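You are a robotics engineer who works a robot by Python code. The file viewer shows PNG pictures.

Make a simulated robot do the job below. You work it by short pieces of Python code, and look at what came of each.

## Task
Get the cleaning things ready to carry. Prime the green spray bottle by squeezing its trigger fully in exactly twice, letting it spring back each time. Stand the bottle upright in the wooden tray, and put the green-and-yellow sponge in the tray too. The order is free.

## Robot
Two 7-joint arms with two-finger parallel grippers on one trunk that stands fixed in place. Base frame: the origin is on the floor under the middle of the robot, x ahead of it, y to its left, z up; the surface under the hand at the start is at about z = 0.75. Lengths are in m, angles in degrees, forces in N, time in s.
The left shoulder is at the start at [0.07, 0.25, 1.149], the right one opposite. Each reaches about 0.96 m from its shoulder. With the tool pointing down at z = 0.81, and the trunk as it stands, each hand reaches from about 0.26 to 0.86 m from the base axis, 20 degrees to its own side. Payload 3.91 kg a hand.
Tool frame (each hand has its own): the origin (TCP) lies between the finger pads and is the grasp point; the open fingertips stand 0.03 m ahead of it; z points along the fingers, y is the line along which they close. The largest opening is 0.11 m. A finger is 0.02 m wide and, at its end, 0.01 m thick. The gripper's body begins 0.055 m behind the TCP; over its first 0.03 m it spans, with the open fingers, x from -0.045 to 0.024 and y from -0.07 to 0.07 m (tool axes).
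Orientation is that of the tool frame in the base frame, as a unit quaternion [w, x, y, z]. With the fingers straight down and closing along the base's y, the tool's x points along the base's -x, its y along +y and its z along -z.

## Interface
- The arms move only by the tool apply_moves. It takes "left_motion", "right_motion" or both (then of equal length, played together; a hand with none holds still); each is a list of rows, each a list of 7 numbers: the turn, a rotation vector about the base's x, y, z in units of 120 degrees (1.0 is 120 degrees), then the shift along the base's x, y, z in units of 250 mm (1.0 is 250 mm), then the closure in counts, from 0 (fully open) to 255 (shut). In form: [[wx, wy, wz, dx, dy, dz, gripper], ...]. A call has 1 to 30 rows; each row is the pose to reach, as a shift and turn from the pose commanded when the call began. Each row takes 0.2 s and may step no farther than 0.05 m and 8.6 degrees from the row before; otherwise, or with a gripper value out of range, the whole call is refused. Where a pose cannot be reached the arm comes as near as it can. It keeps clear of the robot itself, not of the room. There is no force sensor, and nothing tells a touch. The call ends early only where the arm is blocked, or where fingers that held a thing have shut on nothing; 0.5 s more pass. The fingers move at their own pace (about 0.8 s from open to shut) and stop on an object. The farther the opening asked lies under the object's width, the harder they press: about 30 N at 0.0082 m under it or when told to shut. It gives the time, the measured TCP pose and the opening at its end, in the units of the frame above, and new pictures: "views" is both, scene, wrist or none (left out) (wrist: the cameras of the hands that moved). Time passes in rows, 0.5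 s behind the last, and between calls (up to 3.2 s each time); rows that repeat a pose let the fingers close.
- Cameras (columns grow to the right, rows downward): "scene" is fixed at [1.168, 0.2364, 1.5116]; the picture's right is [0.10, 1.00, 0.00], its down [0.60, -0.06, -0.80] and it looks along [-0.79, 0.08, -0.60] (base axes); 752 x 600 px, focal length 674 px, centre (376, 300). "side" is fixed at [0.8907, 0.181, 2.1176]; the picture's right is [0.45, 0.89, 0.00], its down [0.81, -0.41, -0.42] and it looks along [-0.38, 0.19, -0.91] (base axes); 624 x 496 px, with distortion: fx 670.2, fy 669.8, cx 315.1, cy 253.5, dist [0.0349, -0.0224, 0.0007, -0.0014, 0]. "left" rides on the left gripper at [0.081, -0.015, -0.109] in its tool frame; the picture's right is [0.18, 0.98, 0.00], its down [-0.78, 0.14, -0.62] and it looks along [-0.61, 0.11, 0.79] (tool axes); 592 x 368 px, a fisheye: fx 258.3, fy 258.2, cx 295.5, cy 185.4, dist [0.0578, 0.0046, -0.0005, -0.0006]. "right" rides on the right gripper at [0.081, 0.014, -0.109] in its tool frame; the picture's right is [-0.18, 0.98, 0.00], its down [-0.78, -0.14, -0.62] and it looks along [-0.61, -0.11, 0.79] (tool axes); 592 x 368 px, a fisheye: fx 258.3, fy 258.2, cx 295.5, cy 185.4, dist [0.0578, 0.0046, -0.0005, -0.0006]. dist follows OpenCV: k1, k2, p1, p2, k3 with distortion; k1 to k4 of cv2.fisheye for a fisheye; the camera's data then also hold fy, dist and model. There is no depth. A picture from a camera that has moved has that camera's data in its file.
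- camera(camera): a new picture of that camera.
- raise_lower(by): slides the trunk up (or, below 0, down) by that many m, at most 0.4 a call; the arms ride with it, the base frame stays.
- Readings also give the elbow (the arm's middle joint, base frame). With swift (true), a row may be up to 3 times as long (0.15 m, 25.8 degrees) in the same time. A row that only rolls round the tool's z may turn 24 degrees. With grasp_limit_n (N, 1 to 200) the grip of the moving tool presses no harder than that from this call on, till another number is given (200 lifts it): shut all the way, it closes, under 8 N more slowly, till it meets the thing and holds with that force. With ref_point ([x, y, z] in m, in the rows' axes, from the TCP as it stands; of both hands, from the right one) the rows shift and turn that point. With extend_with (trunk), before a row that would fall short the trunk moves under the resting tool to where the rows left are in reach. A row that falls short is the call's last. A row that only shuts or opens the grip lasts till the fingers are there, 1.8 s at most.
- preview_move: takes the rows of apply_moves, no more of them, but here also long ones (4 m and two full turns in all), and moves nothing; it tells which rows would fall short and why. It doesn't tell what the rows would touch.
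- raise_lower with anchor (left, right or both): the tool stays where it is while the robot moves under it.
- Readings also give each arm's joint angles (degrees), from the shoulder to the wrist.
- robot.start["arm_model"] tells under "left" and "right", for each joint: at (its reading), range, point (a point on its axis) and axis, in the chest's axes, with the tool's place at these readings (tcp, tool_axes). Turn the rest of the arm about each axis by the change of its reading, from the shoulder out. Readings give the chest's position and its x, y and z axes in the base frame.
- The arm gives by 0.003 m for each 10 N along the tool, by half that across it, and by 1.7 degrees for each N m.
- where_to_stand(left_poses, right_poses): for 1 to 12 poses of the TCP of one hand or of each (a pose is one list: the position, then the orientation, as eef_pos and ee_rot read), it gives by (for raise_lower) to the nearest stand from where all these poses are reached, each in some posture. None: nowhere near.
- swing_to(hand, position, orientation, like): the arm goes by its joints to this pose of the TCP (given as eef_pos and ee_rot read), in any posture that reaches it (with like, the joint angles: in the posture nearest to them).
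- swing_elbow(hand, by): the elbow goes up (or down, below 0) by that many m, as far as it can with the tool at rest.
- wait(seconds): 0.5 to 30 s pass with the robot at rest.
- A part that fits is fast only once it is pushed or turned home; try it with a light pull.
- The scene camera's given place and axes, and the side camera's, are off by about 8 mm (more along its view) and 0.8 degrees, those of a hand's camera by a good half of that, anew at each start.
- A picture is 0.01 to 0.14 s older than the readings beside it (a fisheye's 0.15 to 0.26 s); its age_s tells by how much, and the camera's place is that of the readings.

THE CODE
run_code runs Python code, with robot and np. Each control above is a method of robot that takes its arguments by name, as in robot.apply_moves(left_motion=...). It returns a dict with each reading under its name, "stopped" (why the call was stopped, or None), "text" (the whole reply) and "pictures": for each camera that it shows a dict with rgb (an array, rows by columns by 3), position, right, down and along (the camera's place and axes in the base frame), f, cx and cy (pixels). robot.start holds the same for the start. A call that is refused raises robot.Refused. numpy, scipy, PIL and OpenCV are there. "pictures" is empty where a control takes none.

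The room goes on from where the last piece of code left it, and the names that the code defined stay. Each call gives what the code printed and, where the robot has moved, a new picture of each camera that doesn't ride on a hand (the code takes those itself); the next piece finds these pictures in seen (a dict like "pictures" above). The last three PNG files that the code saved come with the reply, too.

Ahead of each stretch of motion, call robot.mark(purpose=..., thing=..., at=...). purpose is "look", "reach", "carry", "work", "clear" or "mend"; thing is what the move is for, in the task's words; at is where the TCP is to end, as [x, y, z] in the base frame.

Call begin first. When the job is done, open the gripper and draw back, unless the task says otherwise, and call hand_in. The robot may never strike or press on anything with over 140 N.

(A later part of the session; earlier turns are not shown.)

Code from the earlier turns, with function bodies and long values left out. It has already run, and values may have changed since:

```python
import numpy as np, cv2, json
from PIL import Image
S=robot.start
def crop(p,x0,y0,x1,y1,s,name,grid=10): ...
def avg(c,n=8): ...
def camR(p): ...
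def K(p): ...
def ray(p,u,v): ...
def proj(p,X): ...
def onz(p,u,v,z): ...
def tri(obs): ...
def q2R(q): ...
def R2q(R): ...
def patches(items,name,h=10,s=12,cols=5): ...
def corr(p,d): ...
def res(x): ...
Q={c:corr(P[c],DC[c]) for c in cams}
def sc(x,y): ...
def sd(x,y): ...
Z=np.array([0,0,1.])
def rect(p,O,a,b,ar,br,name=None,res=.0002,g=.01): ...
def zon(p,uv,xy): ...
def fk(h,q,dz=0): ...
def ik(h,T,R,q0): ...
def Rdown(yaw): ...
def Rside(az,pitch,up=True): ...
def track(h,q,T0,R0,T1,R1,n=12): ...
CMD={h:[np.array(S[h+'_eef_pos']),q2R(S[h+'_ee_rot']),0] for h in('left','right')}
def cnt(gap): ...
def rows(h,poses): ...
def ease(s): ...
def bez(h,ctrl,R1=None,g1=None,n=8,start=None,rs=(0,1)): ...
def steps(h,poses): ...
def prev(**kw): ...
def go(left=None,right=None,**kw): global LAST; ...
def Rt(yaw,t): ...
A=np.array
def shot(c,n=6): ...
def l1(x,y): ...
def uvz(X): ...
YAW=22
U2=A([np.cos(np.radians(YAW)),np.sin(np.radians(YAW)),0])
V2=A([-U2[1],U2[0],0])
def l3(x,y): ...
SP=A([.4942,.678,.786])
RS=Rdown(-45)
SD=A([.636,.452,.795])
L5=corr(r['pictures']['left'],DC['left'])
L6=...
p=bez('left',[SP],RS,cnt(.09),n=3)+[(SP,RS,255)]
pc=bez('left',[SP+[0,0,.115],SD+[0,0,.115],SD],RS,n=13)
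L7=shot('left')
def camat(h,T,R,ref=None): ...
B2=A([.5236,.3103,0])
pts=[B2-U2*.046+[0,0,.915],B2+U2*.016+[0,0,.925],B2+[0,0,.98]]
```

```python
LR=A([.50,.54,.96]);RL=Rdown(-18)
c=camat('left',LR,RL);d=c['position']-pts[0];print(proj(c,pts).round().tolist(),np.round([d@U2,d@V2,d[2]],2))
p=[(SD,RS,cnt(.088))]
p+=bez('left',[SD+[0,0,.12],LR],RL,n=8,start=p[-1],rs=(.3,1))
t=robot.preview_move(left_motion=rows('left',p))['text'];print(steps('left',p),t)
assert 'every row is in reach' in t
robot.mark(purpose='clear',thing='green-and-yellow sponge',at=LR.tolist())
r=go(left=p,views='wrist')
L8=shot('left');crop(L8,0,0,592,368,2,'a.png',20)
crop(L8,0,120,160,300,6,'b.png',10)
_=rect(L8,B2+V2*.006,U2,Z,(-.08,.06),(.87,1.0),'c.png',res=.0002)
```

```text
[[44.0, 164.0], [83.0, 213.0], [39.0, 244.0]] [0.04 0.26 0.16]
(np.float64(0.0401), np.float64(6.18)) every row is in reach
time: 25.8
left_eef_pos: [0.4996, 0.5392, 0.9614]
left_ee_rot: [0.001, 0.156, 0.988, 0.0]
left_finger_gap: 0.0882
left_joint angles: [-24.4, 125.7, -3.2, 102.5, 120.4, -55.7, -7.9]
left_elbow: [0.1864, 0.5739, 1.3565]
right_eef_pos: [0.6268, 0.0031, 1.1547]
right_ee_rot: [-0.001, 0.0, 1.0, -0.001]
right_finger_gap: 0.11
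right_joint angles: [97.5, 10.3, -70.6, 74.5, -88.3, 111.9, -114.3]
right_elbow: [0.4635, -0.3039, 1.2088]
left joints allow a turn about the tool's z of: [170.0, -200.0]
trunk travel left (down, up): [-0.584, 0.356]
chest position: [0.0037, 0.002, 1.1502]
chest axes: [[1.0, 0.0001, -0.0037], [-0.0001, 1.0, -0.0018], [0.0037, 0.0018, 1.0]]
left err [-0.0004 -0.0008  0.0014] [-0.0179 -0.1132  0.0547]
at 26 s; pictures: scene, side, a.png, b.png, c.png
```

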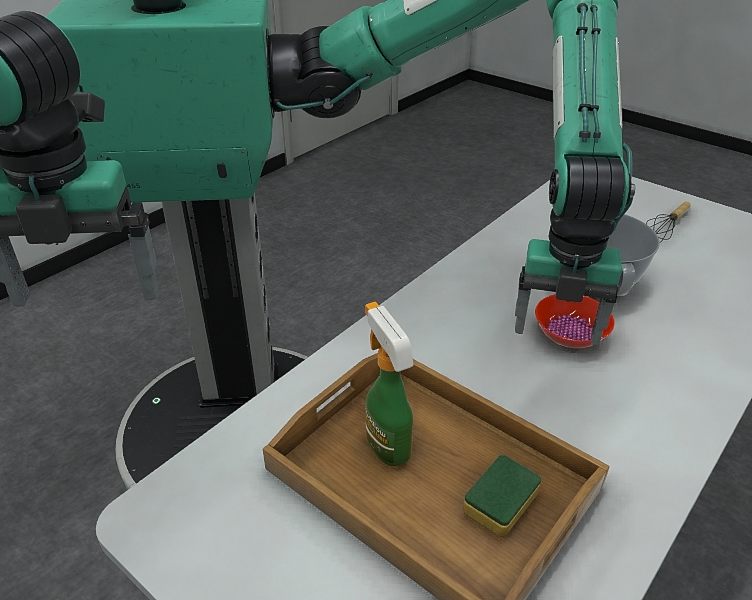

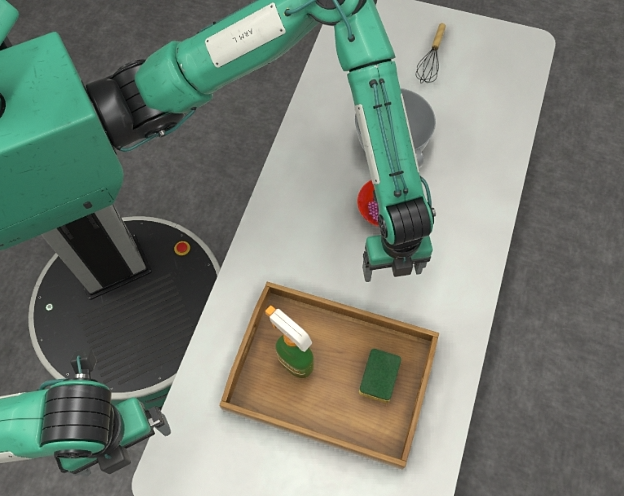

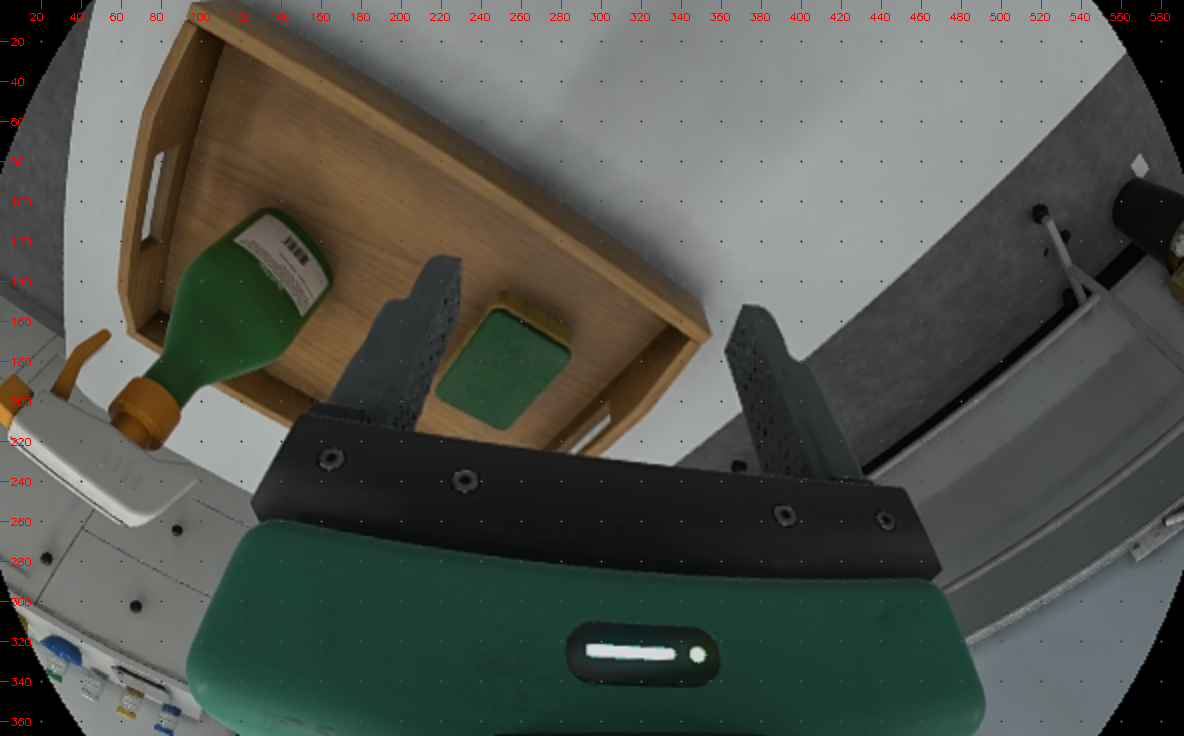

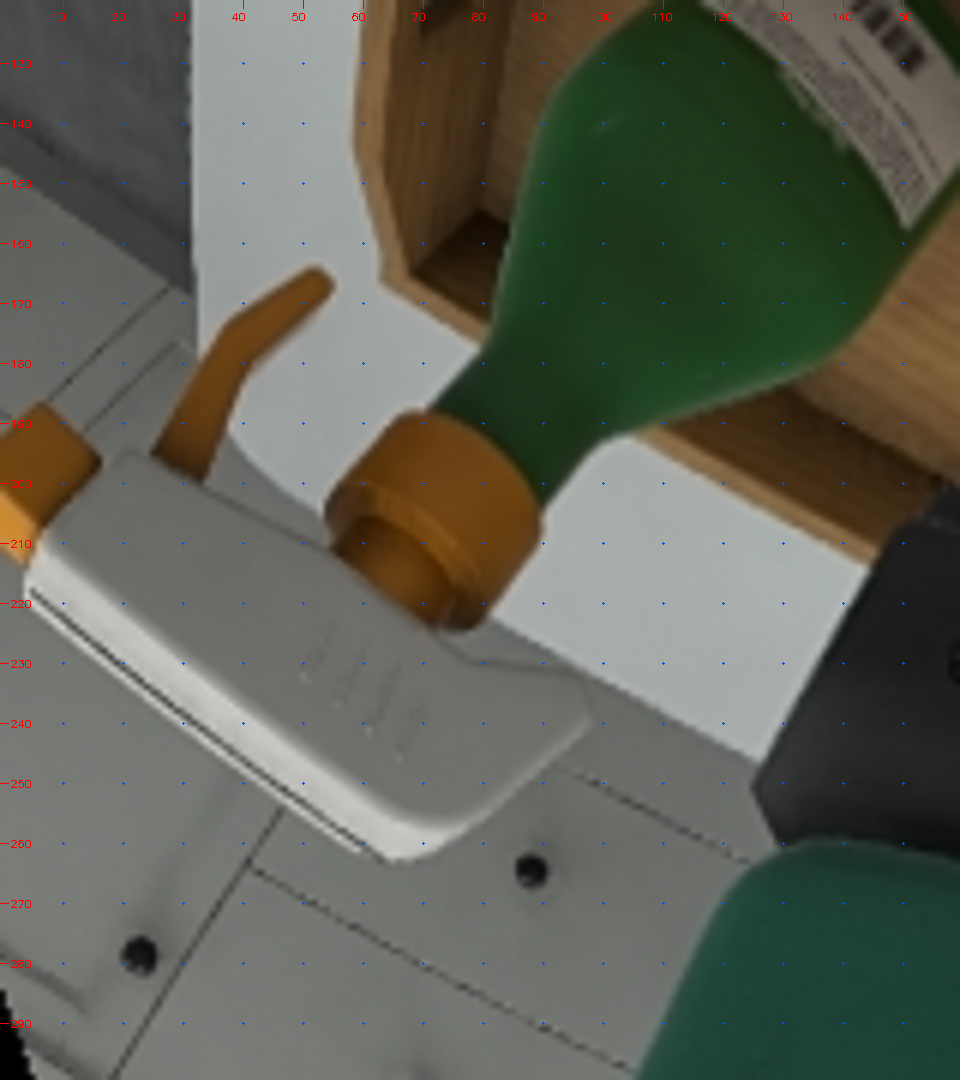

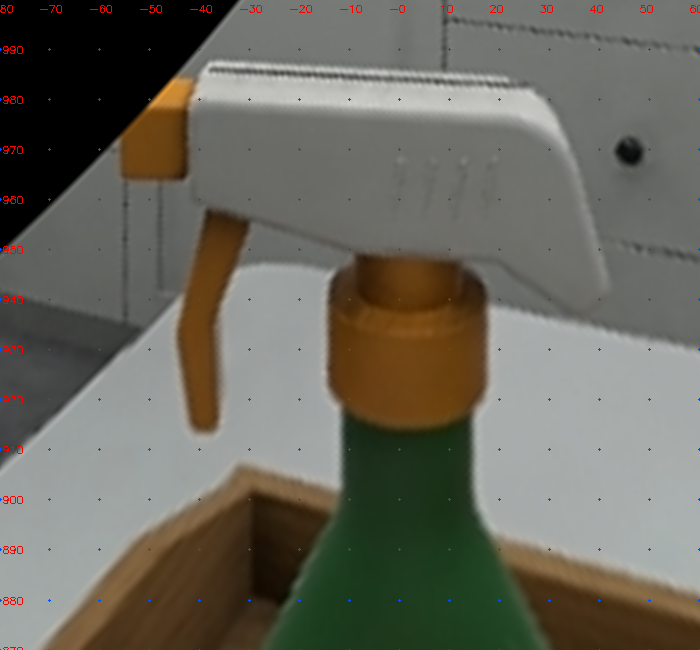

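```python
C8=shot('scene');D8=shot('side')
def uvz2(X): d=X-B2;return (np.array([d@U2,d@V2,X[2]])*1000).round(1)
def l8(x,y): return (x/6-.5,120+y/6-.5)
for a in[(637,355),(573,688),(609,251),(696,267)]: print(uvz2(onz(L5,*l1(*a),.982)))
for o in([(L5,l1(637,355)),(L8,l8(30,589))],):
    X,e=tri(o);print(uvz2(X),e)
RR=Rside(YAW+90,0,True);print(RR)
GR=B2+U2*(-.014)-V2*.005+[0,0,.916]
preR=GR-V2*.065
p=bez('right',[A([.61,.07,1.03]),preR-V2*.10+[0,0,.005],preR],RR,cnt(.092),n=17,rs=(0,1))
prev(right=p);prev(right=p+[(GR,RR,40),(GR+U2*.015,RR,40)])
q=A(LAST['right_joint angles']);a=CMD['right']
for i,b in enumerate(p):
    q,e,er=track('right',q,a[0],a[1],b[0],b[1],2);a=b;f=fk('right',q)[2];print(i+1,q.round(),round(e,1),f[3],f[5])
```

```text
[-37.1  -0.4 982. ]
[ 28.5  -0.3 982. ]
[-54.1  -8.5 982. ]
[-54.2   6.7 982. ]
[-38.2  -0.4 984. ] [array([ 0.4, -1.2]), array([0.7, 0.8])]
[[ 0.      0.9272 -0.3746]
 [ 0.      0.3746  0.9272]
 [ 1.     -0.     -0.    ]]
{'right': (np.float64(0.0277), np.float64(8.27))} every row is in reach
{'right': (np.float64(0.065), np.float64(8.27))} every row is in reach
1 [  96.    9.  -70.   72.  -87.  111. -114.] 0.0 [ 0.4639 -0.2968  1.1985] [0.6336 0.003  1.3349]
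2 [  95.    9.  -70.   71.  -86.  111. -111.] 0.0 [ 0.4656 -0.2943  1.1864] [0.6418 0.0025 1.3212]
3 [  92.    9.  -69.   70.  -83.  109. -108.] 0.0 [ 0.4671 -0.2915  1.1709] [0.6513 0.0016 1.3031]
4 [  90.    8.  -67.   69.  -81.  108. -105.] 0.0 [ 0.468  -0.2887  1.1524] [0.6611 0.0002 1.2808]
5 [  86.    8.  -66.   69.  -79.  105. -102.] 0.0 [ 0.4679 -0.2861  1.131 ] [ 0.6705 -0.0013  1.2542]
6 [ 83.   7. -65.  68. -76. 103. -99.] 0.0 [ 0.4664 -0.2835  1.1073] [ 0.6785 -0.0029  1.2238]
7 [ 79.   7. -64.  67. -74.  99. -96.] 0.0 [ 0.4631 -0.2808  1.0817] [ 0.6843 -0.0039  1.19  ]
8 [ 75.   7. -62.  67. -72.  96. -93.] 0.0 [ 0.4578 -0.2776  1.0547] [ 0.6872 -0.004   1.1538]
9 [ 71.   6. -61.  67. -70.  92. -90.] 0.0 [ 0.4504 -0.2737  1.0272] [ 0.6868 -0.0026  1.1163]
10 [ 67.   5. -60.  66. -68.  88. -88.] 0.0 [ 0.441  -0.2685  0.9999] [0.6829 0.0009 1.0787]
11 [ 63.   4. -58.  66. -67.  83. -86.] 0.0 [ 0.4298 -0.262   0.9739] [0.6756 0.0066 1.0426]
12 [ 59.   3. -57.  66. -65.  79. -84.] 0.0 [ 0.4174 -0.2541  0.9499] [0.6655 0.0145 1.0094]
13 [ 55.   2. -56.  66. -64.  75. -83.] 0.0 [ 0.4043 -0.245   0.9286] [0.6535 0.0243 0.9804]
14 [ 52.   0. -55.  66. -63.  71. -82.] 0.0 [ 0.3916 -0.2353  0.9106] [0.6405 0.0353 0.9565]
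15 [ 49.  -1. -54.  66. -62.  67. -81.] 0.0 [ 0.3798 -0.2258  0.8962] [0.6278 0.0463 0.938 ]
16 [ 47.  -2. -54.  67. -61.  65. -81.] 0.0 [ 0.3698 -0.2173  0.8853] [0.6166 0.0562 0.9247]
17 [ 46.  -3. -53.  67. -61.  62. -80.] 0.0 [ 0.3623 -0.2108  0.8778] [0.608 0.064 0.916]
at 26 s; pictures: scene, side
```

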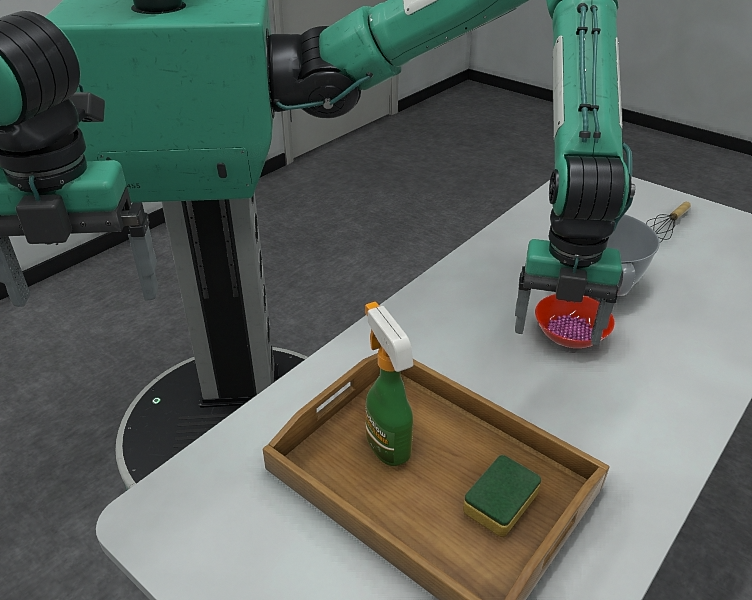

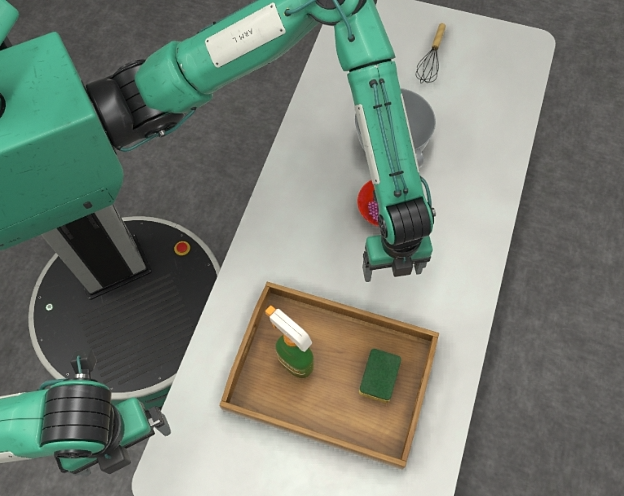

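```python
B2=B2+U2*.0012-V2*.0003
GR=B2+U2*(-.0145)-V2*.005+[0,0,.916];preR=GR-V2*.065
p=bez('right',[A([.61,.07,1.03]),preR-V2*.10+[0,0,.005],preR],RR,cnt(.088),n=17,rs=(0,1))
robot.mark(purpose='reach',thing='trigger of the green spray bottle',at=GR.tolist())
r=go(right=p,views='wrist')
R1=shot('right');crop(R1,130,0,470,260,4,'a.png',20)
L9=shot('left')
a=rect(R1,B2-V2*.006,U2,Z,(-.08,.06),(.87,1.0),res=.0002);b=rect(L9,B2+V2*.006,U2,Z,(-.08,.06),(.87,1.0),res=.0002)
Image.fromarray(np.hstack([a,b])).save('b.png')
```

```text
time: 30.1
left_eef_pos: [0.5, 0.5389, 0.9609]
left_ee_rot: [0.001, 0.156, 0.988, 0.0]
left_finger_gap: 0.0882
left_joint angles: [-24.5, 125.8, -3.1, 102.5, 120.5, -55.8, -7.9]
left_elbow: [0.1833, 0.5716, 1.3526]
right_eef_pos: [0.537, 0.2399, 0.9161]
right_ee_rot: [-0.585, 0.396, 0.589, 0.393]
right_finger_gap: 0.0881
right_joint angles: [50.3, 0.3, -62.3, 68.2, -50.4, 56.8, -83.8]
right_elbow: [0.3829, -0.2356, 0.9032]
right joints allow a turn about the tool's z of: [310.0, -90.0]
trunk travel left (down, up): [-0.584, 0.356]
chest position: [0.005, 0.0022, 1.1481]
chest axes: [[1.0, 0.0, -0.0036], [0.0, 1.0, -0.0021], [0.0036, 0.0021, 1.0]]
right err [-0.0006 -0.0002  0.0001] [-0.3827 -0.1327  0.193 ]
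at 30 s; pictures: scene, side, a.png, b.png
```

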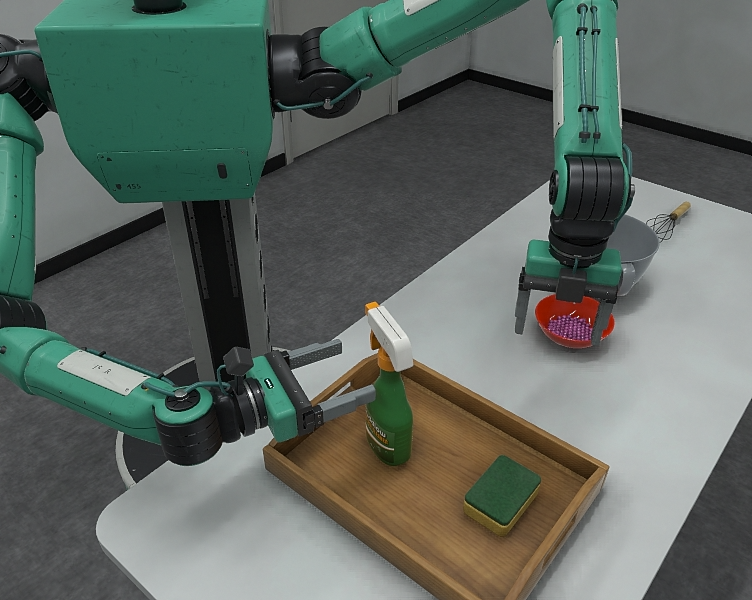

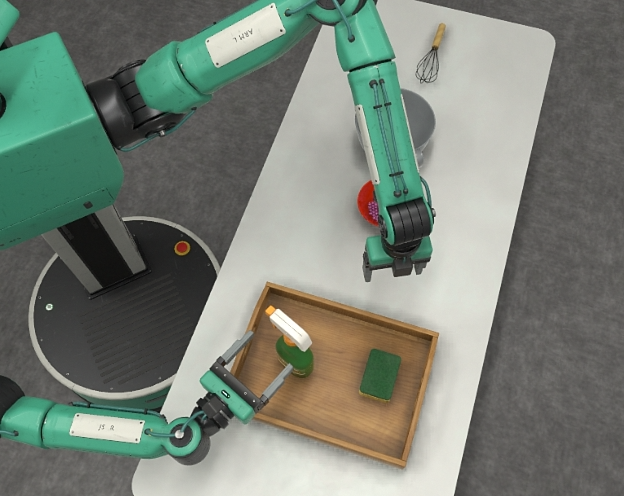

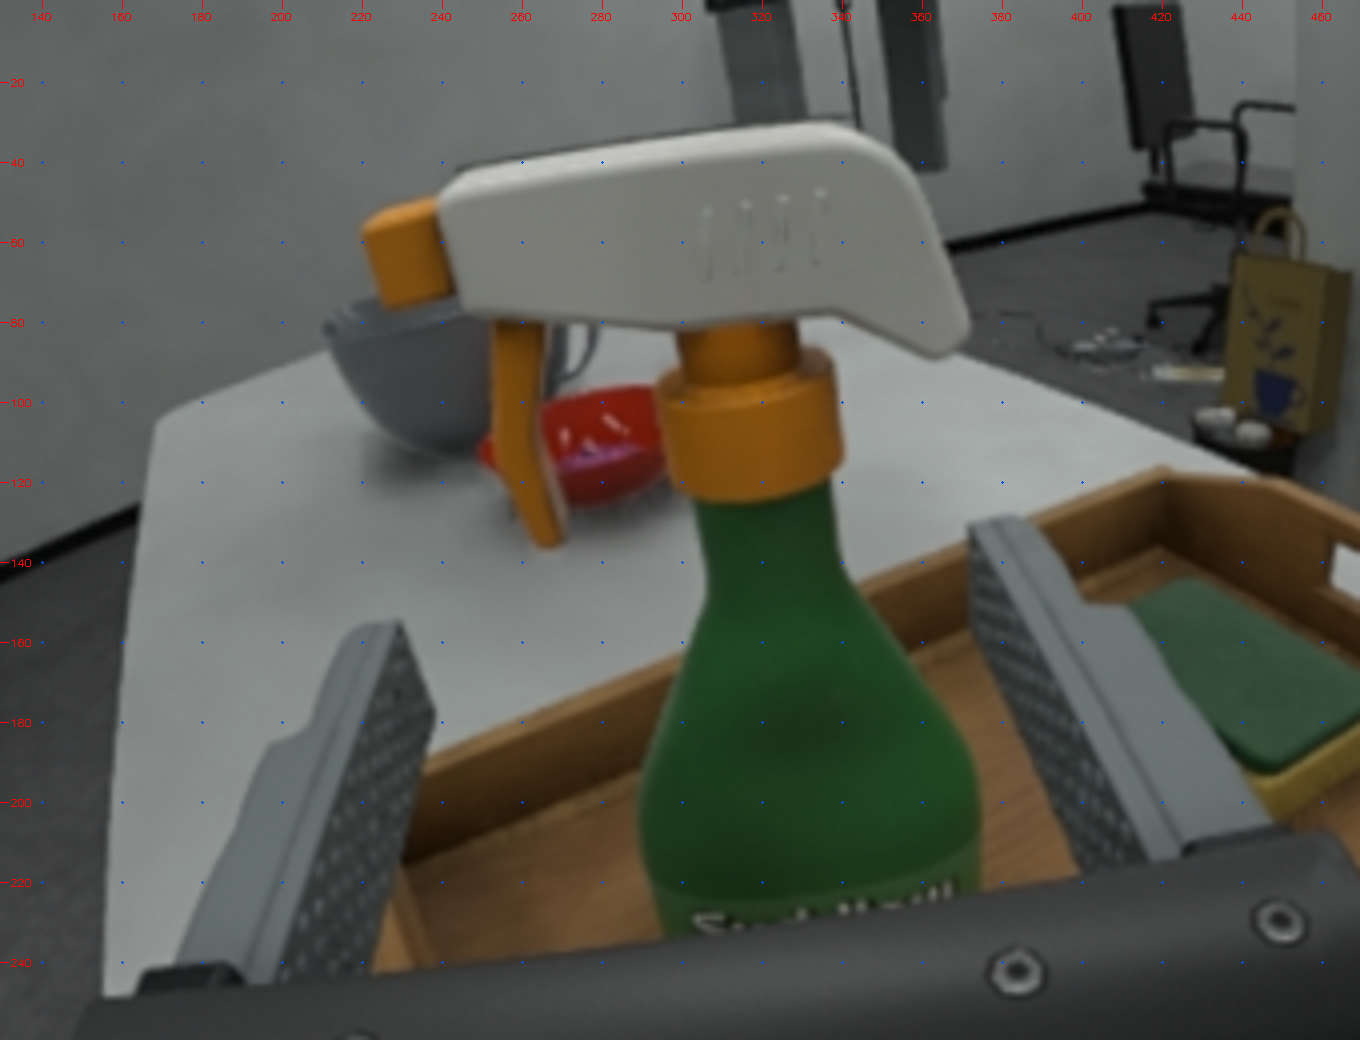

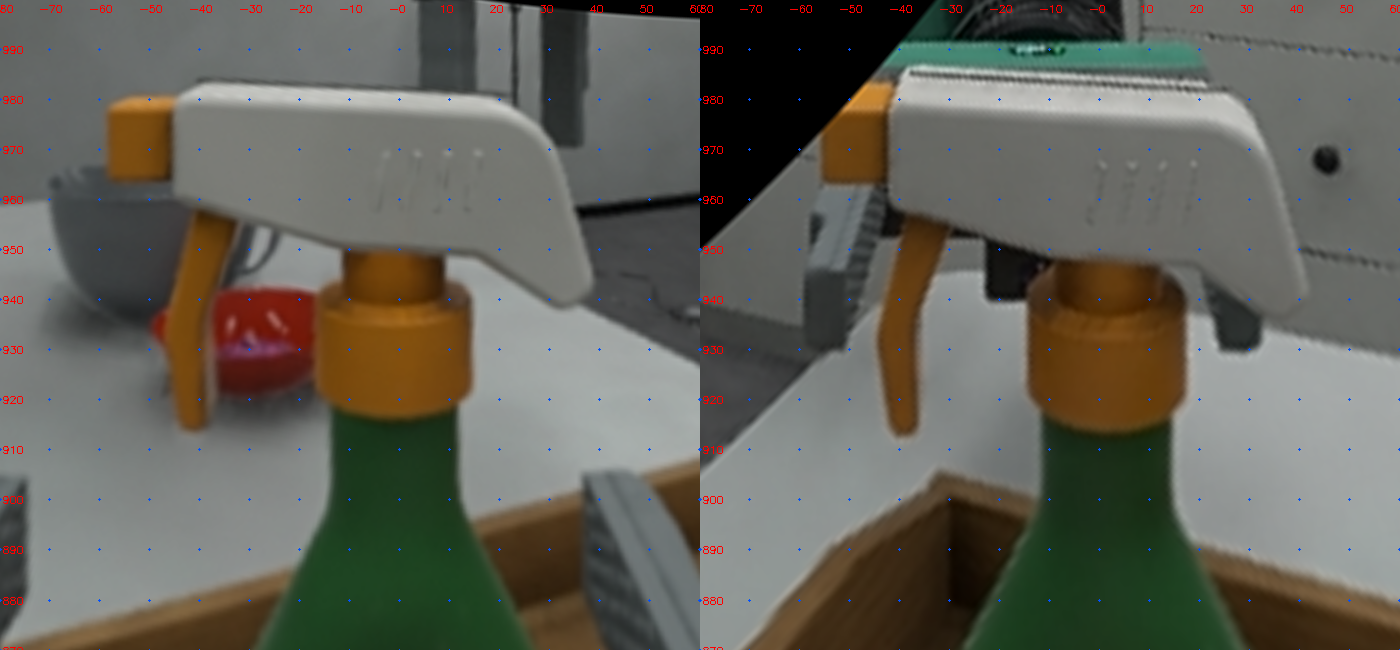

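```python
def r1(x,y): return (130+x/4-.5,y/4-.5)
T=A(r['right_eef_pos']);R=q2R(r['right_ee_rot'])
tp=[]
for a in[(399,620),(969,524)]:
    d=R.T@ray(R1,*r1(*a));o=R.T@(R1['position']-T);tp.append(o+d*(.03-o[2])/d[2])
print(tp,uvz2(T));off=(tp[0][1]+tp[1][1])/2;print(off)
ua=-.001-off   # bottle axis along U2
assert abs(ua)<.004
GR=B2+U2*(ua-.0147+.0005)-V2*.005+[0,0,.916]
p=bez('right',[GR],RR,cnt(.076),n=5)
r=go(right=p,views='wrist')
def look():
    global Rn,Ln
    Rn=shot('right');crop(Rn,130,0,470,260,3,'a.png',20)
    Ln=shot('left')
    a=rect(Rn,B2-V2*.006,U2,Z,(-.08,.06),(.87,1.0),res=.0002);b=rect(Ln,B2+V2*.006,U2,Z,(-.08,.06),(.87,1.0),res=.0002)
    Image.fromarray(np.hstack([a,b])).save('b.png');print('tcp',uvz2(A(LAST['right_eef_pos'])))
look()
```

```text
[array([ 0.0072, -0.0461,  0.03  ]), array([0.0076, 0.0436, 0.03  ])] [-15.1 -70.  916.1]
-0.0012466314458144181
time: 31.7
left_eef_pos: [0.4995, 0.5388, 0.9607]
left_ee_rot: [0.001, 0.156, 0.988, 0.0]
left_finger_gap: 0.0882
left_joint angles: [-24.5, 125.8, -3.1, 102.5, 120.5, -55.8, -7.9]
left_elbow: [0.1833, 0.5716, 1.3526]
right_eef_pos: [0.5105, 0.299, 0.9163]
right_ee_rot: [-0.585, 0.399, 0.586, 0.394]
right_finger_gap: 0.0749
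right_joint angles: [50.1, -5.9, -64.4, 65.5, -52.6, 52.3, -83.2]
right_elbow: [0.3777, -0.1912, 0.9002]
right joints allow a turn about the tool's z of: [310.0, -90.0]
trunk travel left (down, up): [-0.584, 0.356]
chest position: [0.0049, 0.0023, 1.1481]
chest axes: [[1.0, 0.0, -0.0035], [0.0, 1.0, -0.0021], [0.0035, 0.0021, 1.0]]
right err [-0.0033 -0.0016  0.0003] [-0.3812  0.1594 -0.2116]
tcp [-17.6  -5.3 916.3]
at 32 s; pictures: scene, side, a.png, b.png
```

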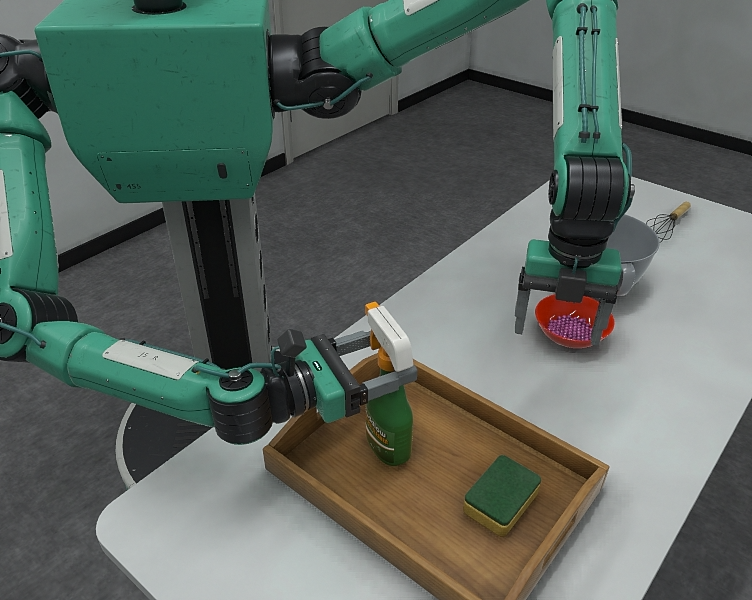

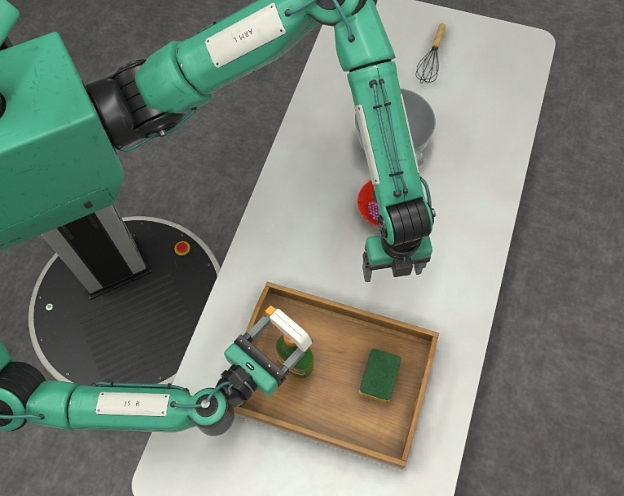

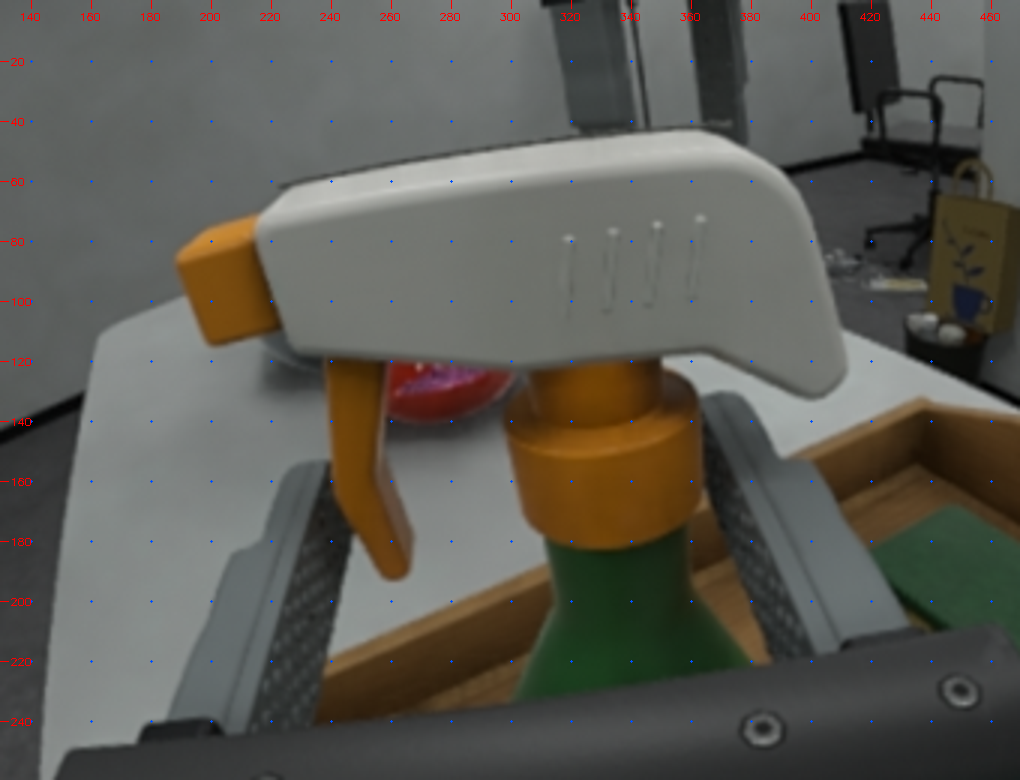

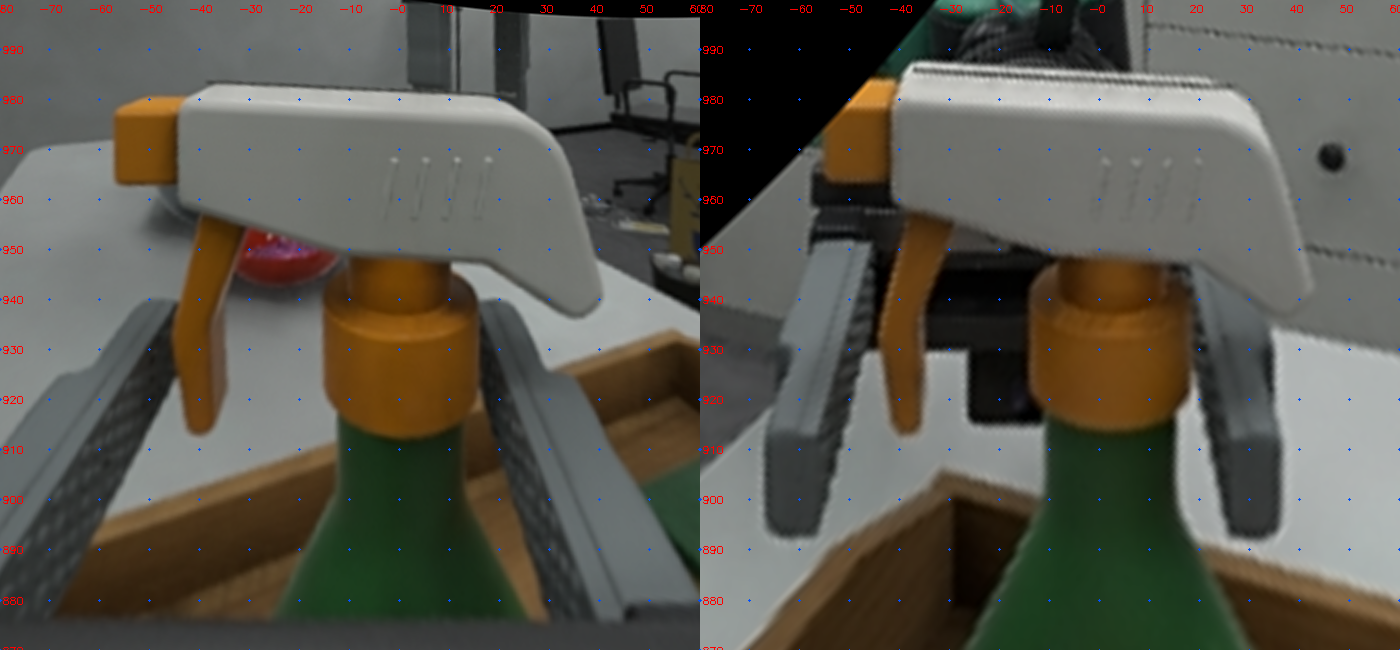

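```python
Rrest,Lrest=Rn,Ln
def at(u,gap): return (B2+U2*(u/1000)-V2*.005+[0,0,.916],RR,cnt(gap/1000))
E=3.0
p=[at(-14.5+E,64),at(-12+E,56),at(-9.5+E,49),at(-7.5+E,43)]
robot.mark(purpose='work',thing='trigger of the green spray bottle (first squeeze)',at=p[-1][0].tolist())
r=go(right=p,views='wrist',grasp_limit_n=200)
look()
```

```text
time: 33.1
left_eef_pos: [0.4995, 0.539, 0.9606]
left_ee_rot: [0.001, 0.156, 0.988, 0.0]
left_finger_gap: 0.0882
left_joint angles: [-24.5, 125.8, -3.1, 102.5, 120.5, -55.8, -7.9]
left_elbow: [0.1833, 0.5716, 1.3526]
right_eef_pos: [0.52, 0.3031, 0.9152]
right_ee_rot: [-0.584, 0.396, 0.587, 0.397]
right_finger_gap: 0.0481
right_joint angles: [50.7, -7.2, -63.6, 62.5, -52.0, 53.9, -84.8]
right_elbow: [0.3809, -0.1843, 0.9033]
right joints allow a turn about the tool's z of: [300.0, -90.0]
trunk travel left (down, up): [-0.584, 0.356]
chest position: [0.0048, 0.0024, 1.1481]
chest axes: [[1.0, 0.0, -0.0034], [0.0, 1.0, -0.0023], [0.0034, 0.0023, 1.0]]
right err [-0.0025 -0.001  -0.0008] [-0.0688 -0.2468 -0.2116]
tcp [ -7.2  -5.  915.2]
at 33 s; pictures: scene, side, a.png, b.png
```

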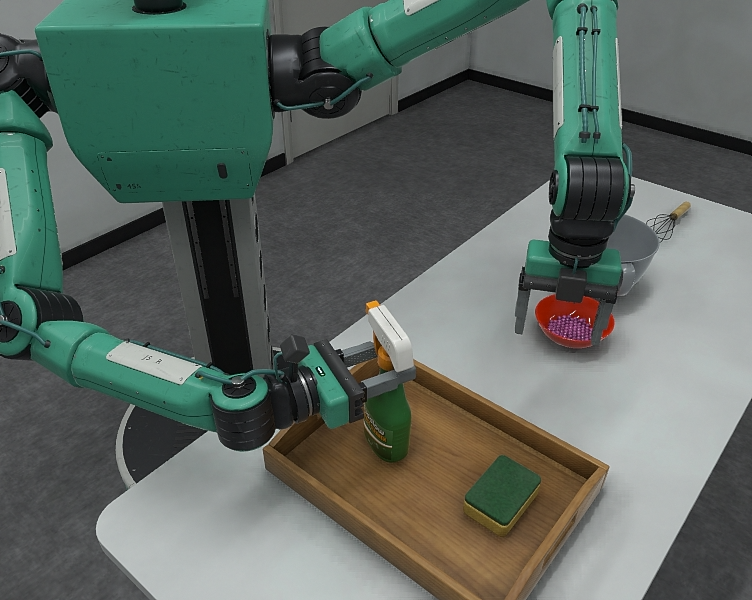

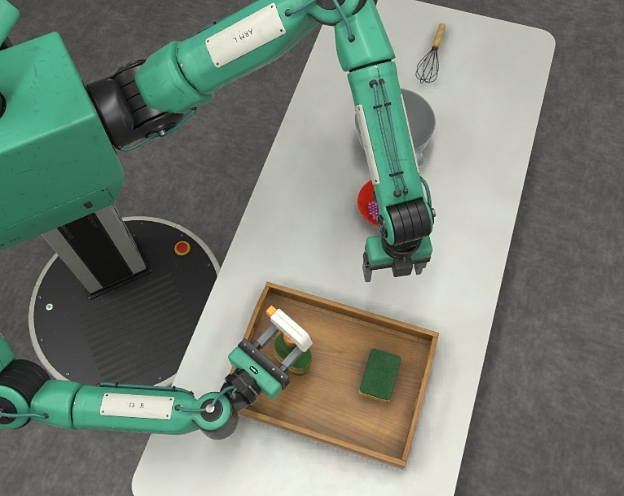

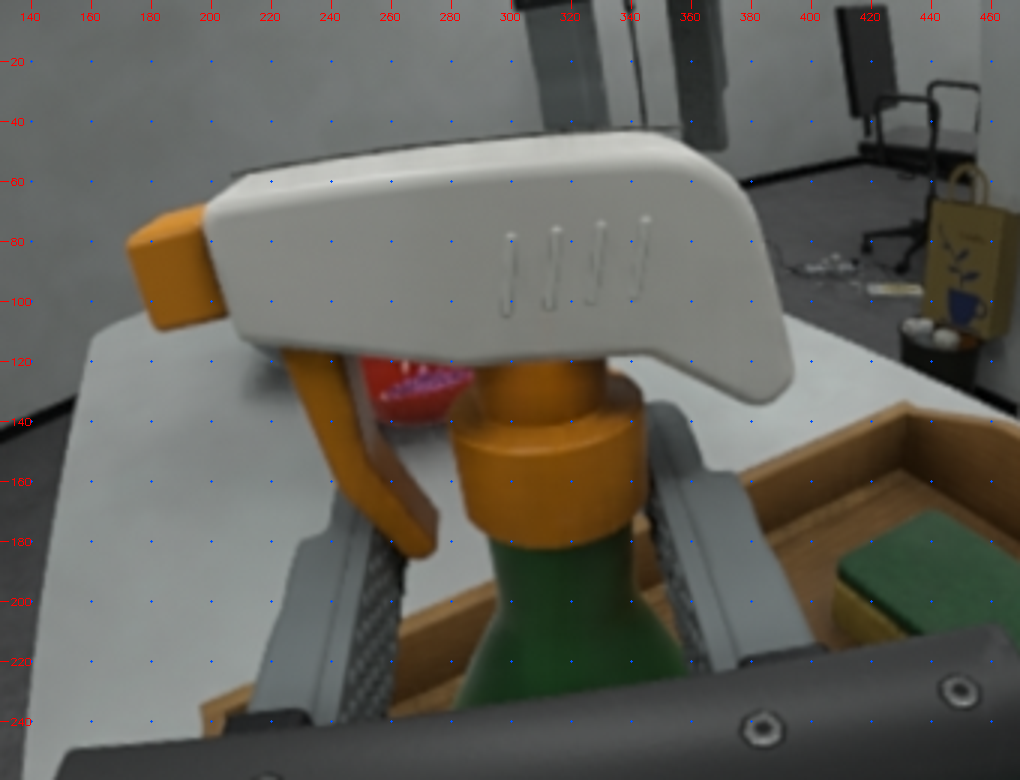

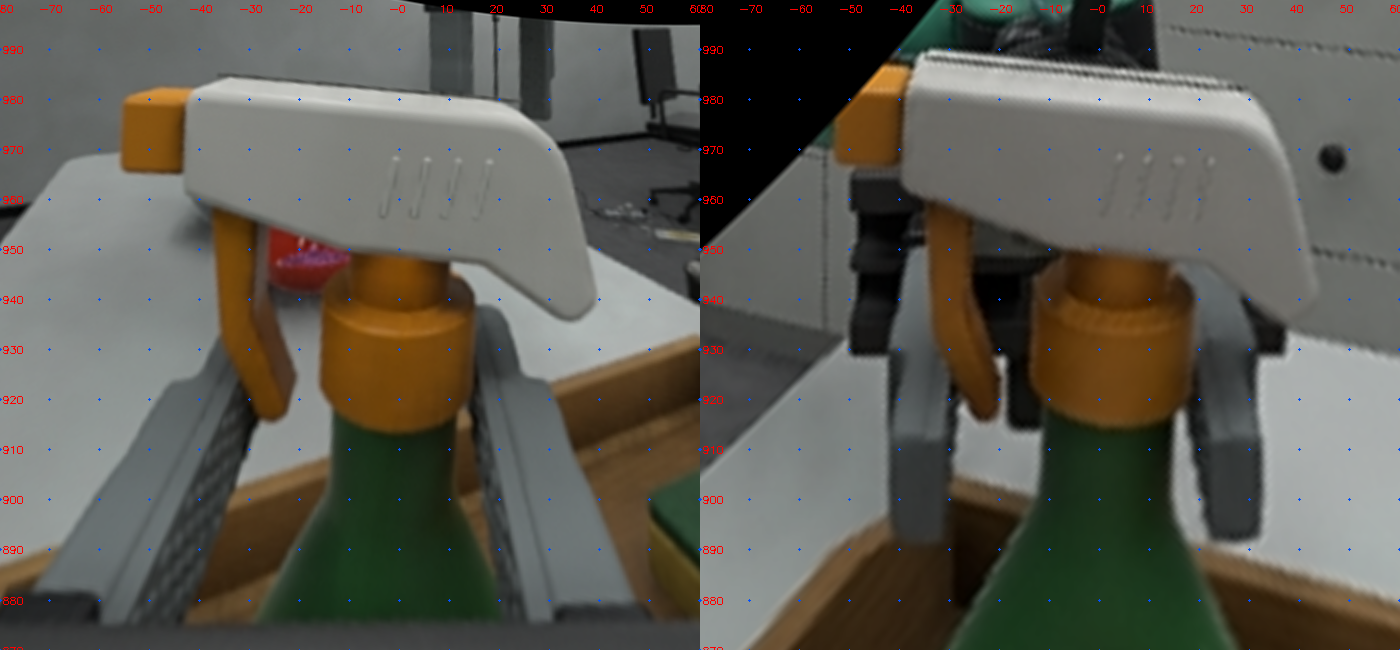

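```python
Ra,La=Rn,Ln
r=go(right=[at(-7.5+E,0)],views='wrist')
look()
```

```text
time: 33.7
left_eef_pos: [0.4995, 0.539, 0.9607]
left_ee_rot: [0.001, 0.156, 0.988, 0.0]
left_finger_gap: 0.0882
left_joint angles: [-24.5, 125.8, -3.1, 102.5, 120.5, -55.8, -7.9]
left_elbow: [0.1833, 0.5716, 1.3526]
right_eef_pos: [0.5199, 0.3031, 0.9152]
right_ee_rot: [-0.585, 0.396, 0.586, 0.396]
right_finger_gap: 0.0481
right_joint angles: [50.7, -7.2, -63.7, 62.5, -52.0, 53.9, -84.8]
right_elbow: [0.3809, -0.1843, 0.9033]
right joints allow a turn about the tool's z of: [300.0, -90.0]
trunk travel left (down, up): [-0.584, 0.356]
chest position: [0.0048, 0.0024, 1.1481]
chest axes: [[1.0, 0.0, -0.0034], [0.0, 1.0, -0.0022], [0.0034, 0.0022, 1.0]]
right err [-0.0026 -0.001  -0.0008] [-0.0453 -0.0672 -0.1445]
tcp [ -7.3  -5.  915.2]
at 34 s; pictures: scene, side, a.png, b.png
```

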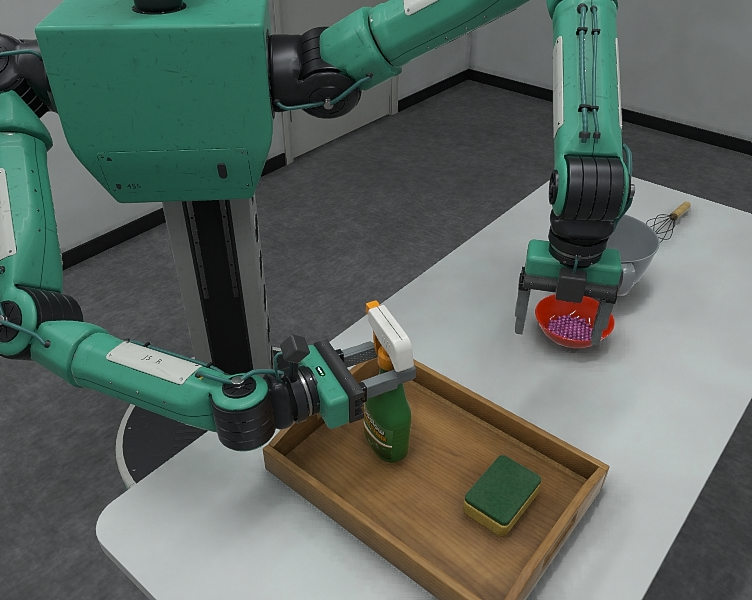

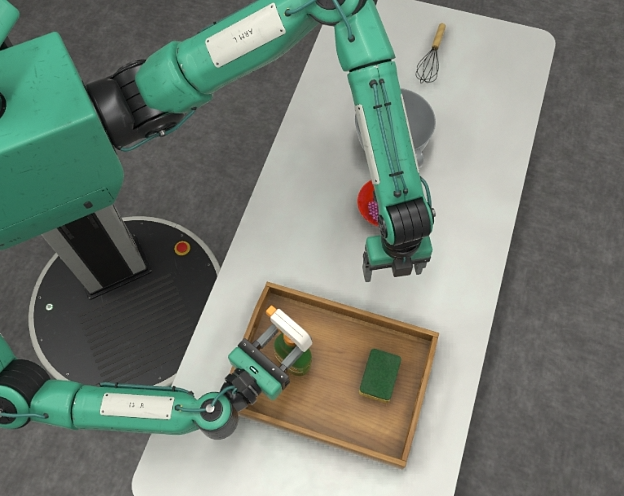

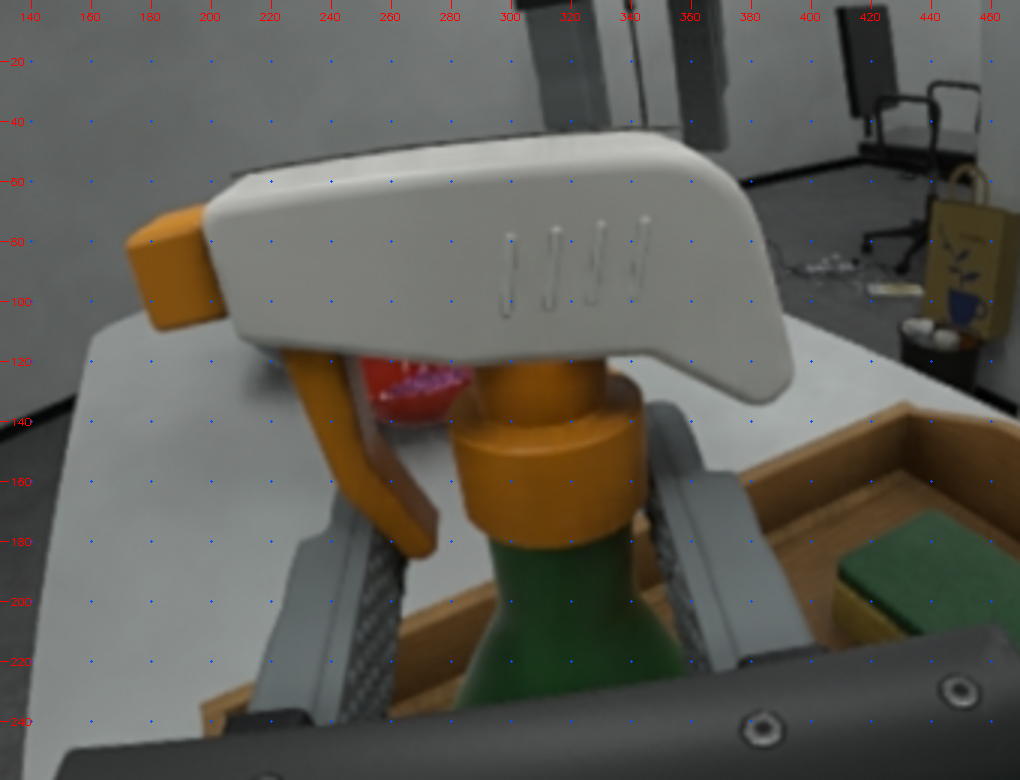

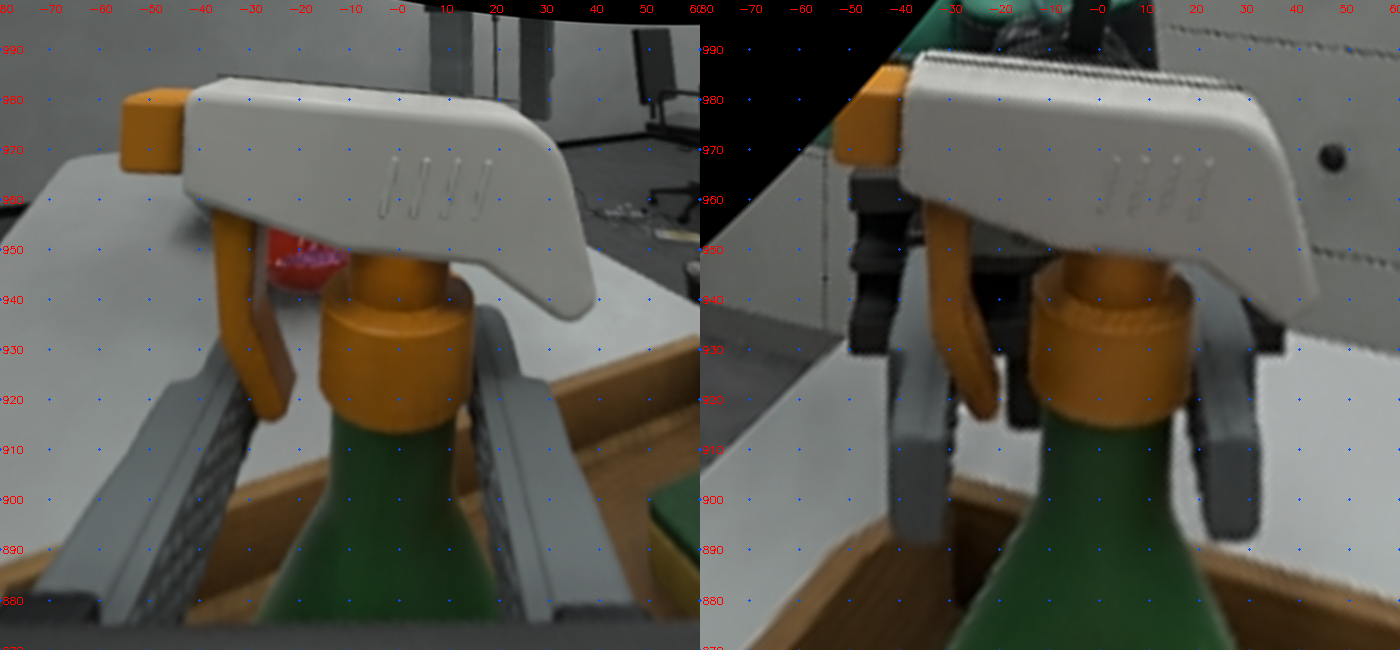

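```python
rr=robot.camera(camera='right');print(rr['text'])
Rb=shot('right',10);Lb=shot('left',10);Cb=shot('scene',10)
def flow(p,q,pts,w=13):
    g=lambda x:cv2.cvtColor(x['rgb'],cv2.COLOR_RGB2BGR)[...,2].copy()
    a=np.float32(pts).reshape(-1,1,2);b,st,e=cv2.calcOpticalFlowPyrLK(g(p),g(q),a,None,winSize=(w,w),maxLevel=1)
    return (b-a)[:,0].round(2)
r3=lambda x,y:(130+x/3-.5,y/3-.5)
for n,xy in dict(tip=(425,552),collarL=(452,420),collarR=(640,400),nozzle=(160,325),tail=(770,398),fingerL=(300,540),fingerR=(738,473),baseL=(305,715),baseR=(720,660),screw=(763,728)).items(): print(n,flow(Ra,Rb,[r3(*xy)]))
crop(C8,350,400,430,480,8,'t1.png');crop(Cb,350,400,430,480,8,'t2.png')
Image.fromarray(np.hstack([np.array(Image.open(f)) for f in('t1.png','t2.png')])).save('a.png')
Image.fromarray(np.hstack([rect(x,B2+V2*.02,U2,Z,(-.07,.07),(.73,.87),res=.0002) for x in(Lrest,Lb)])).save('b.png')
```

```text
taken
tip [[0.12 0.1 ]]
collarL [[ 0.33 -0.07]]
collarR [[-0.12 -0.12]]
nozzle [[-0.44  0.26]]
tail [[0.18 0.06]]
fingerL [[-0.19 -0.1 ]]
fingerR [[ 0.14 -0.18]]
baseL [[ 0.2  -0.08]]
baseR [[-0.06 -0.28]]
screw [[ 0.01 -0.02]]
at 34 s; pictures: t2.png, a.png, b.png
```

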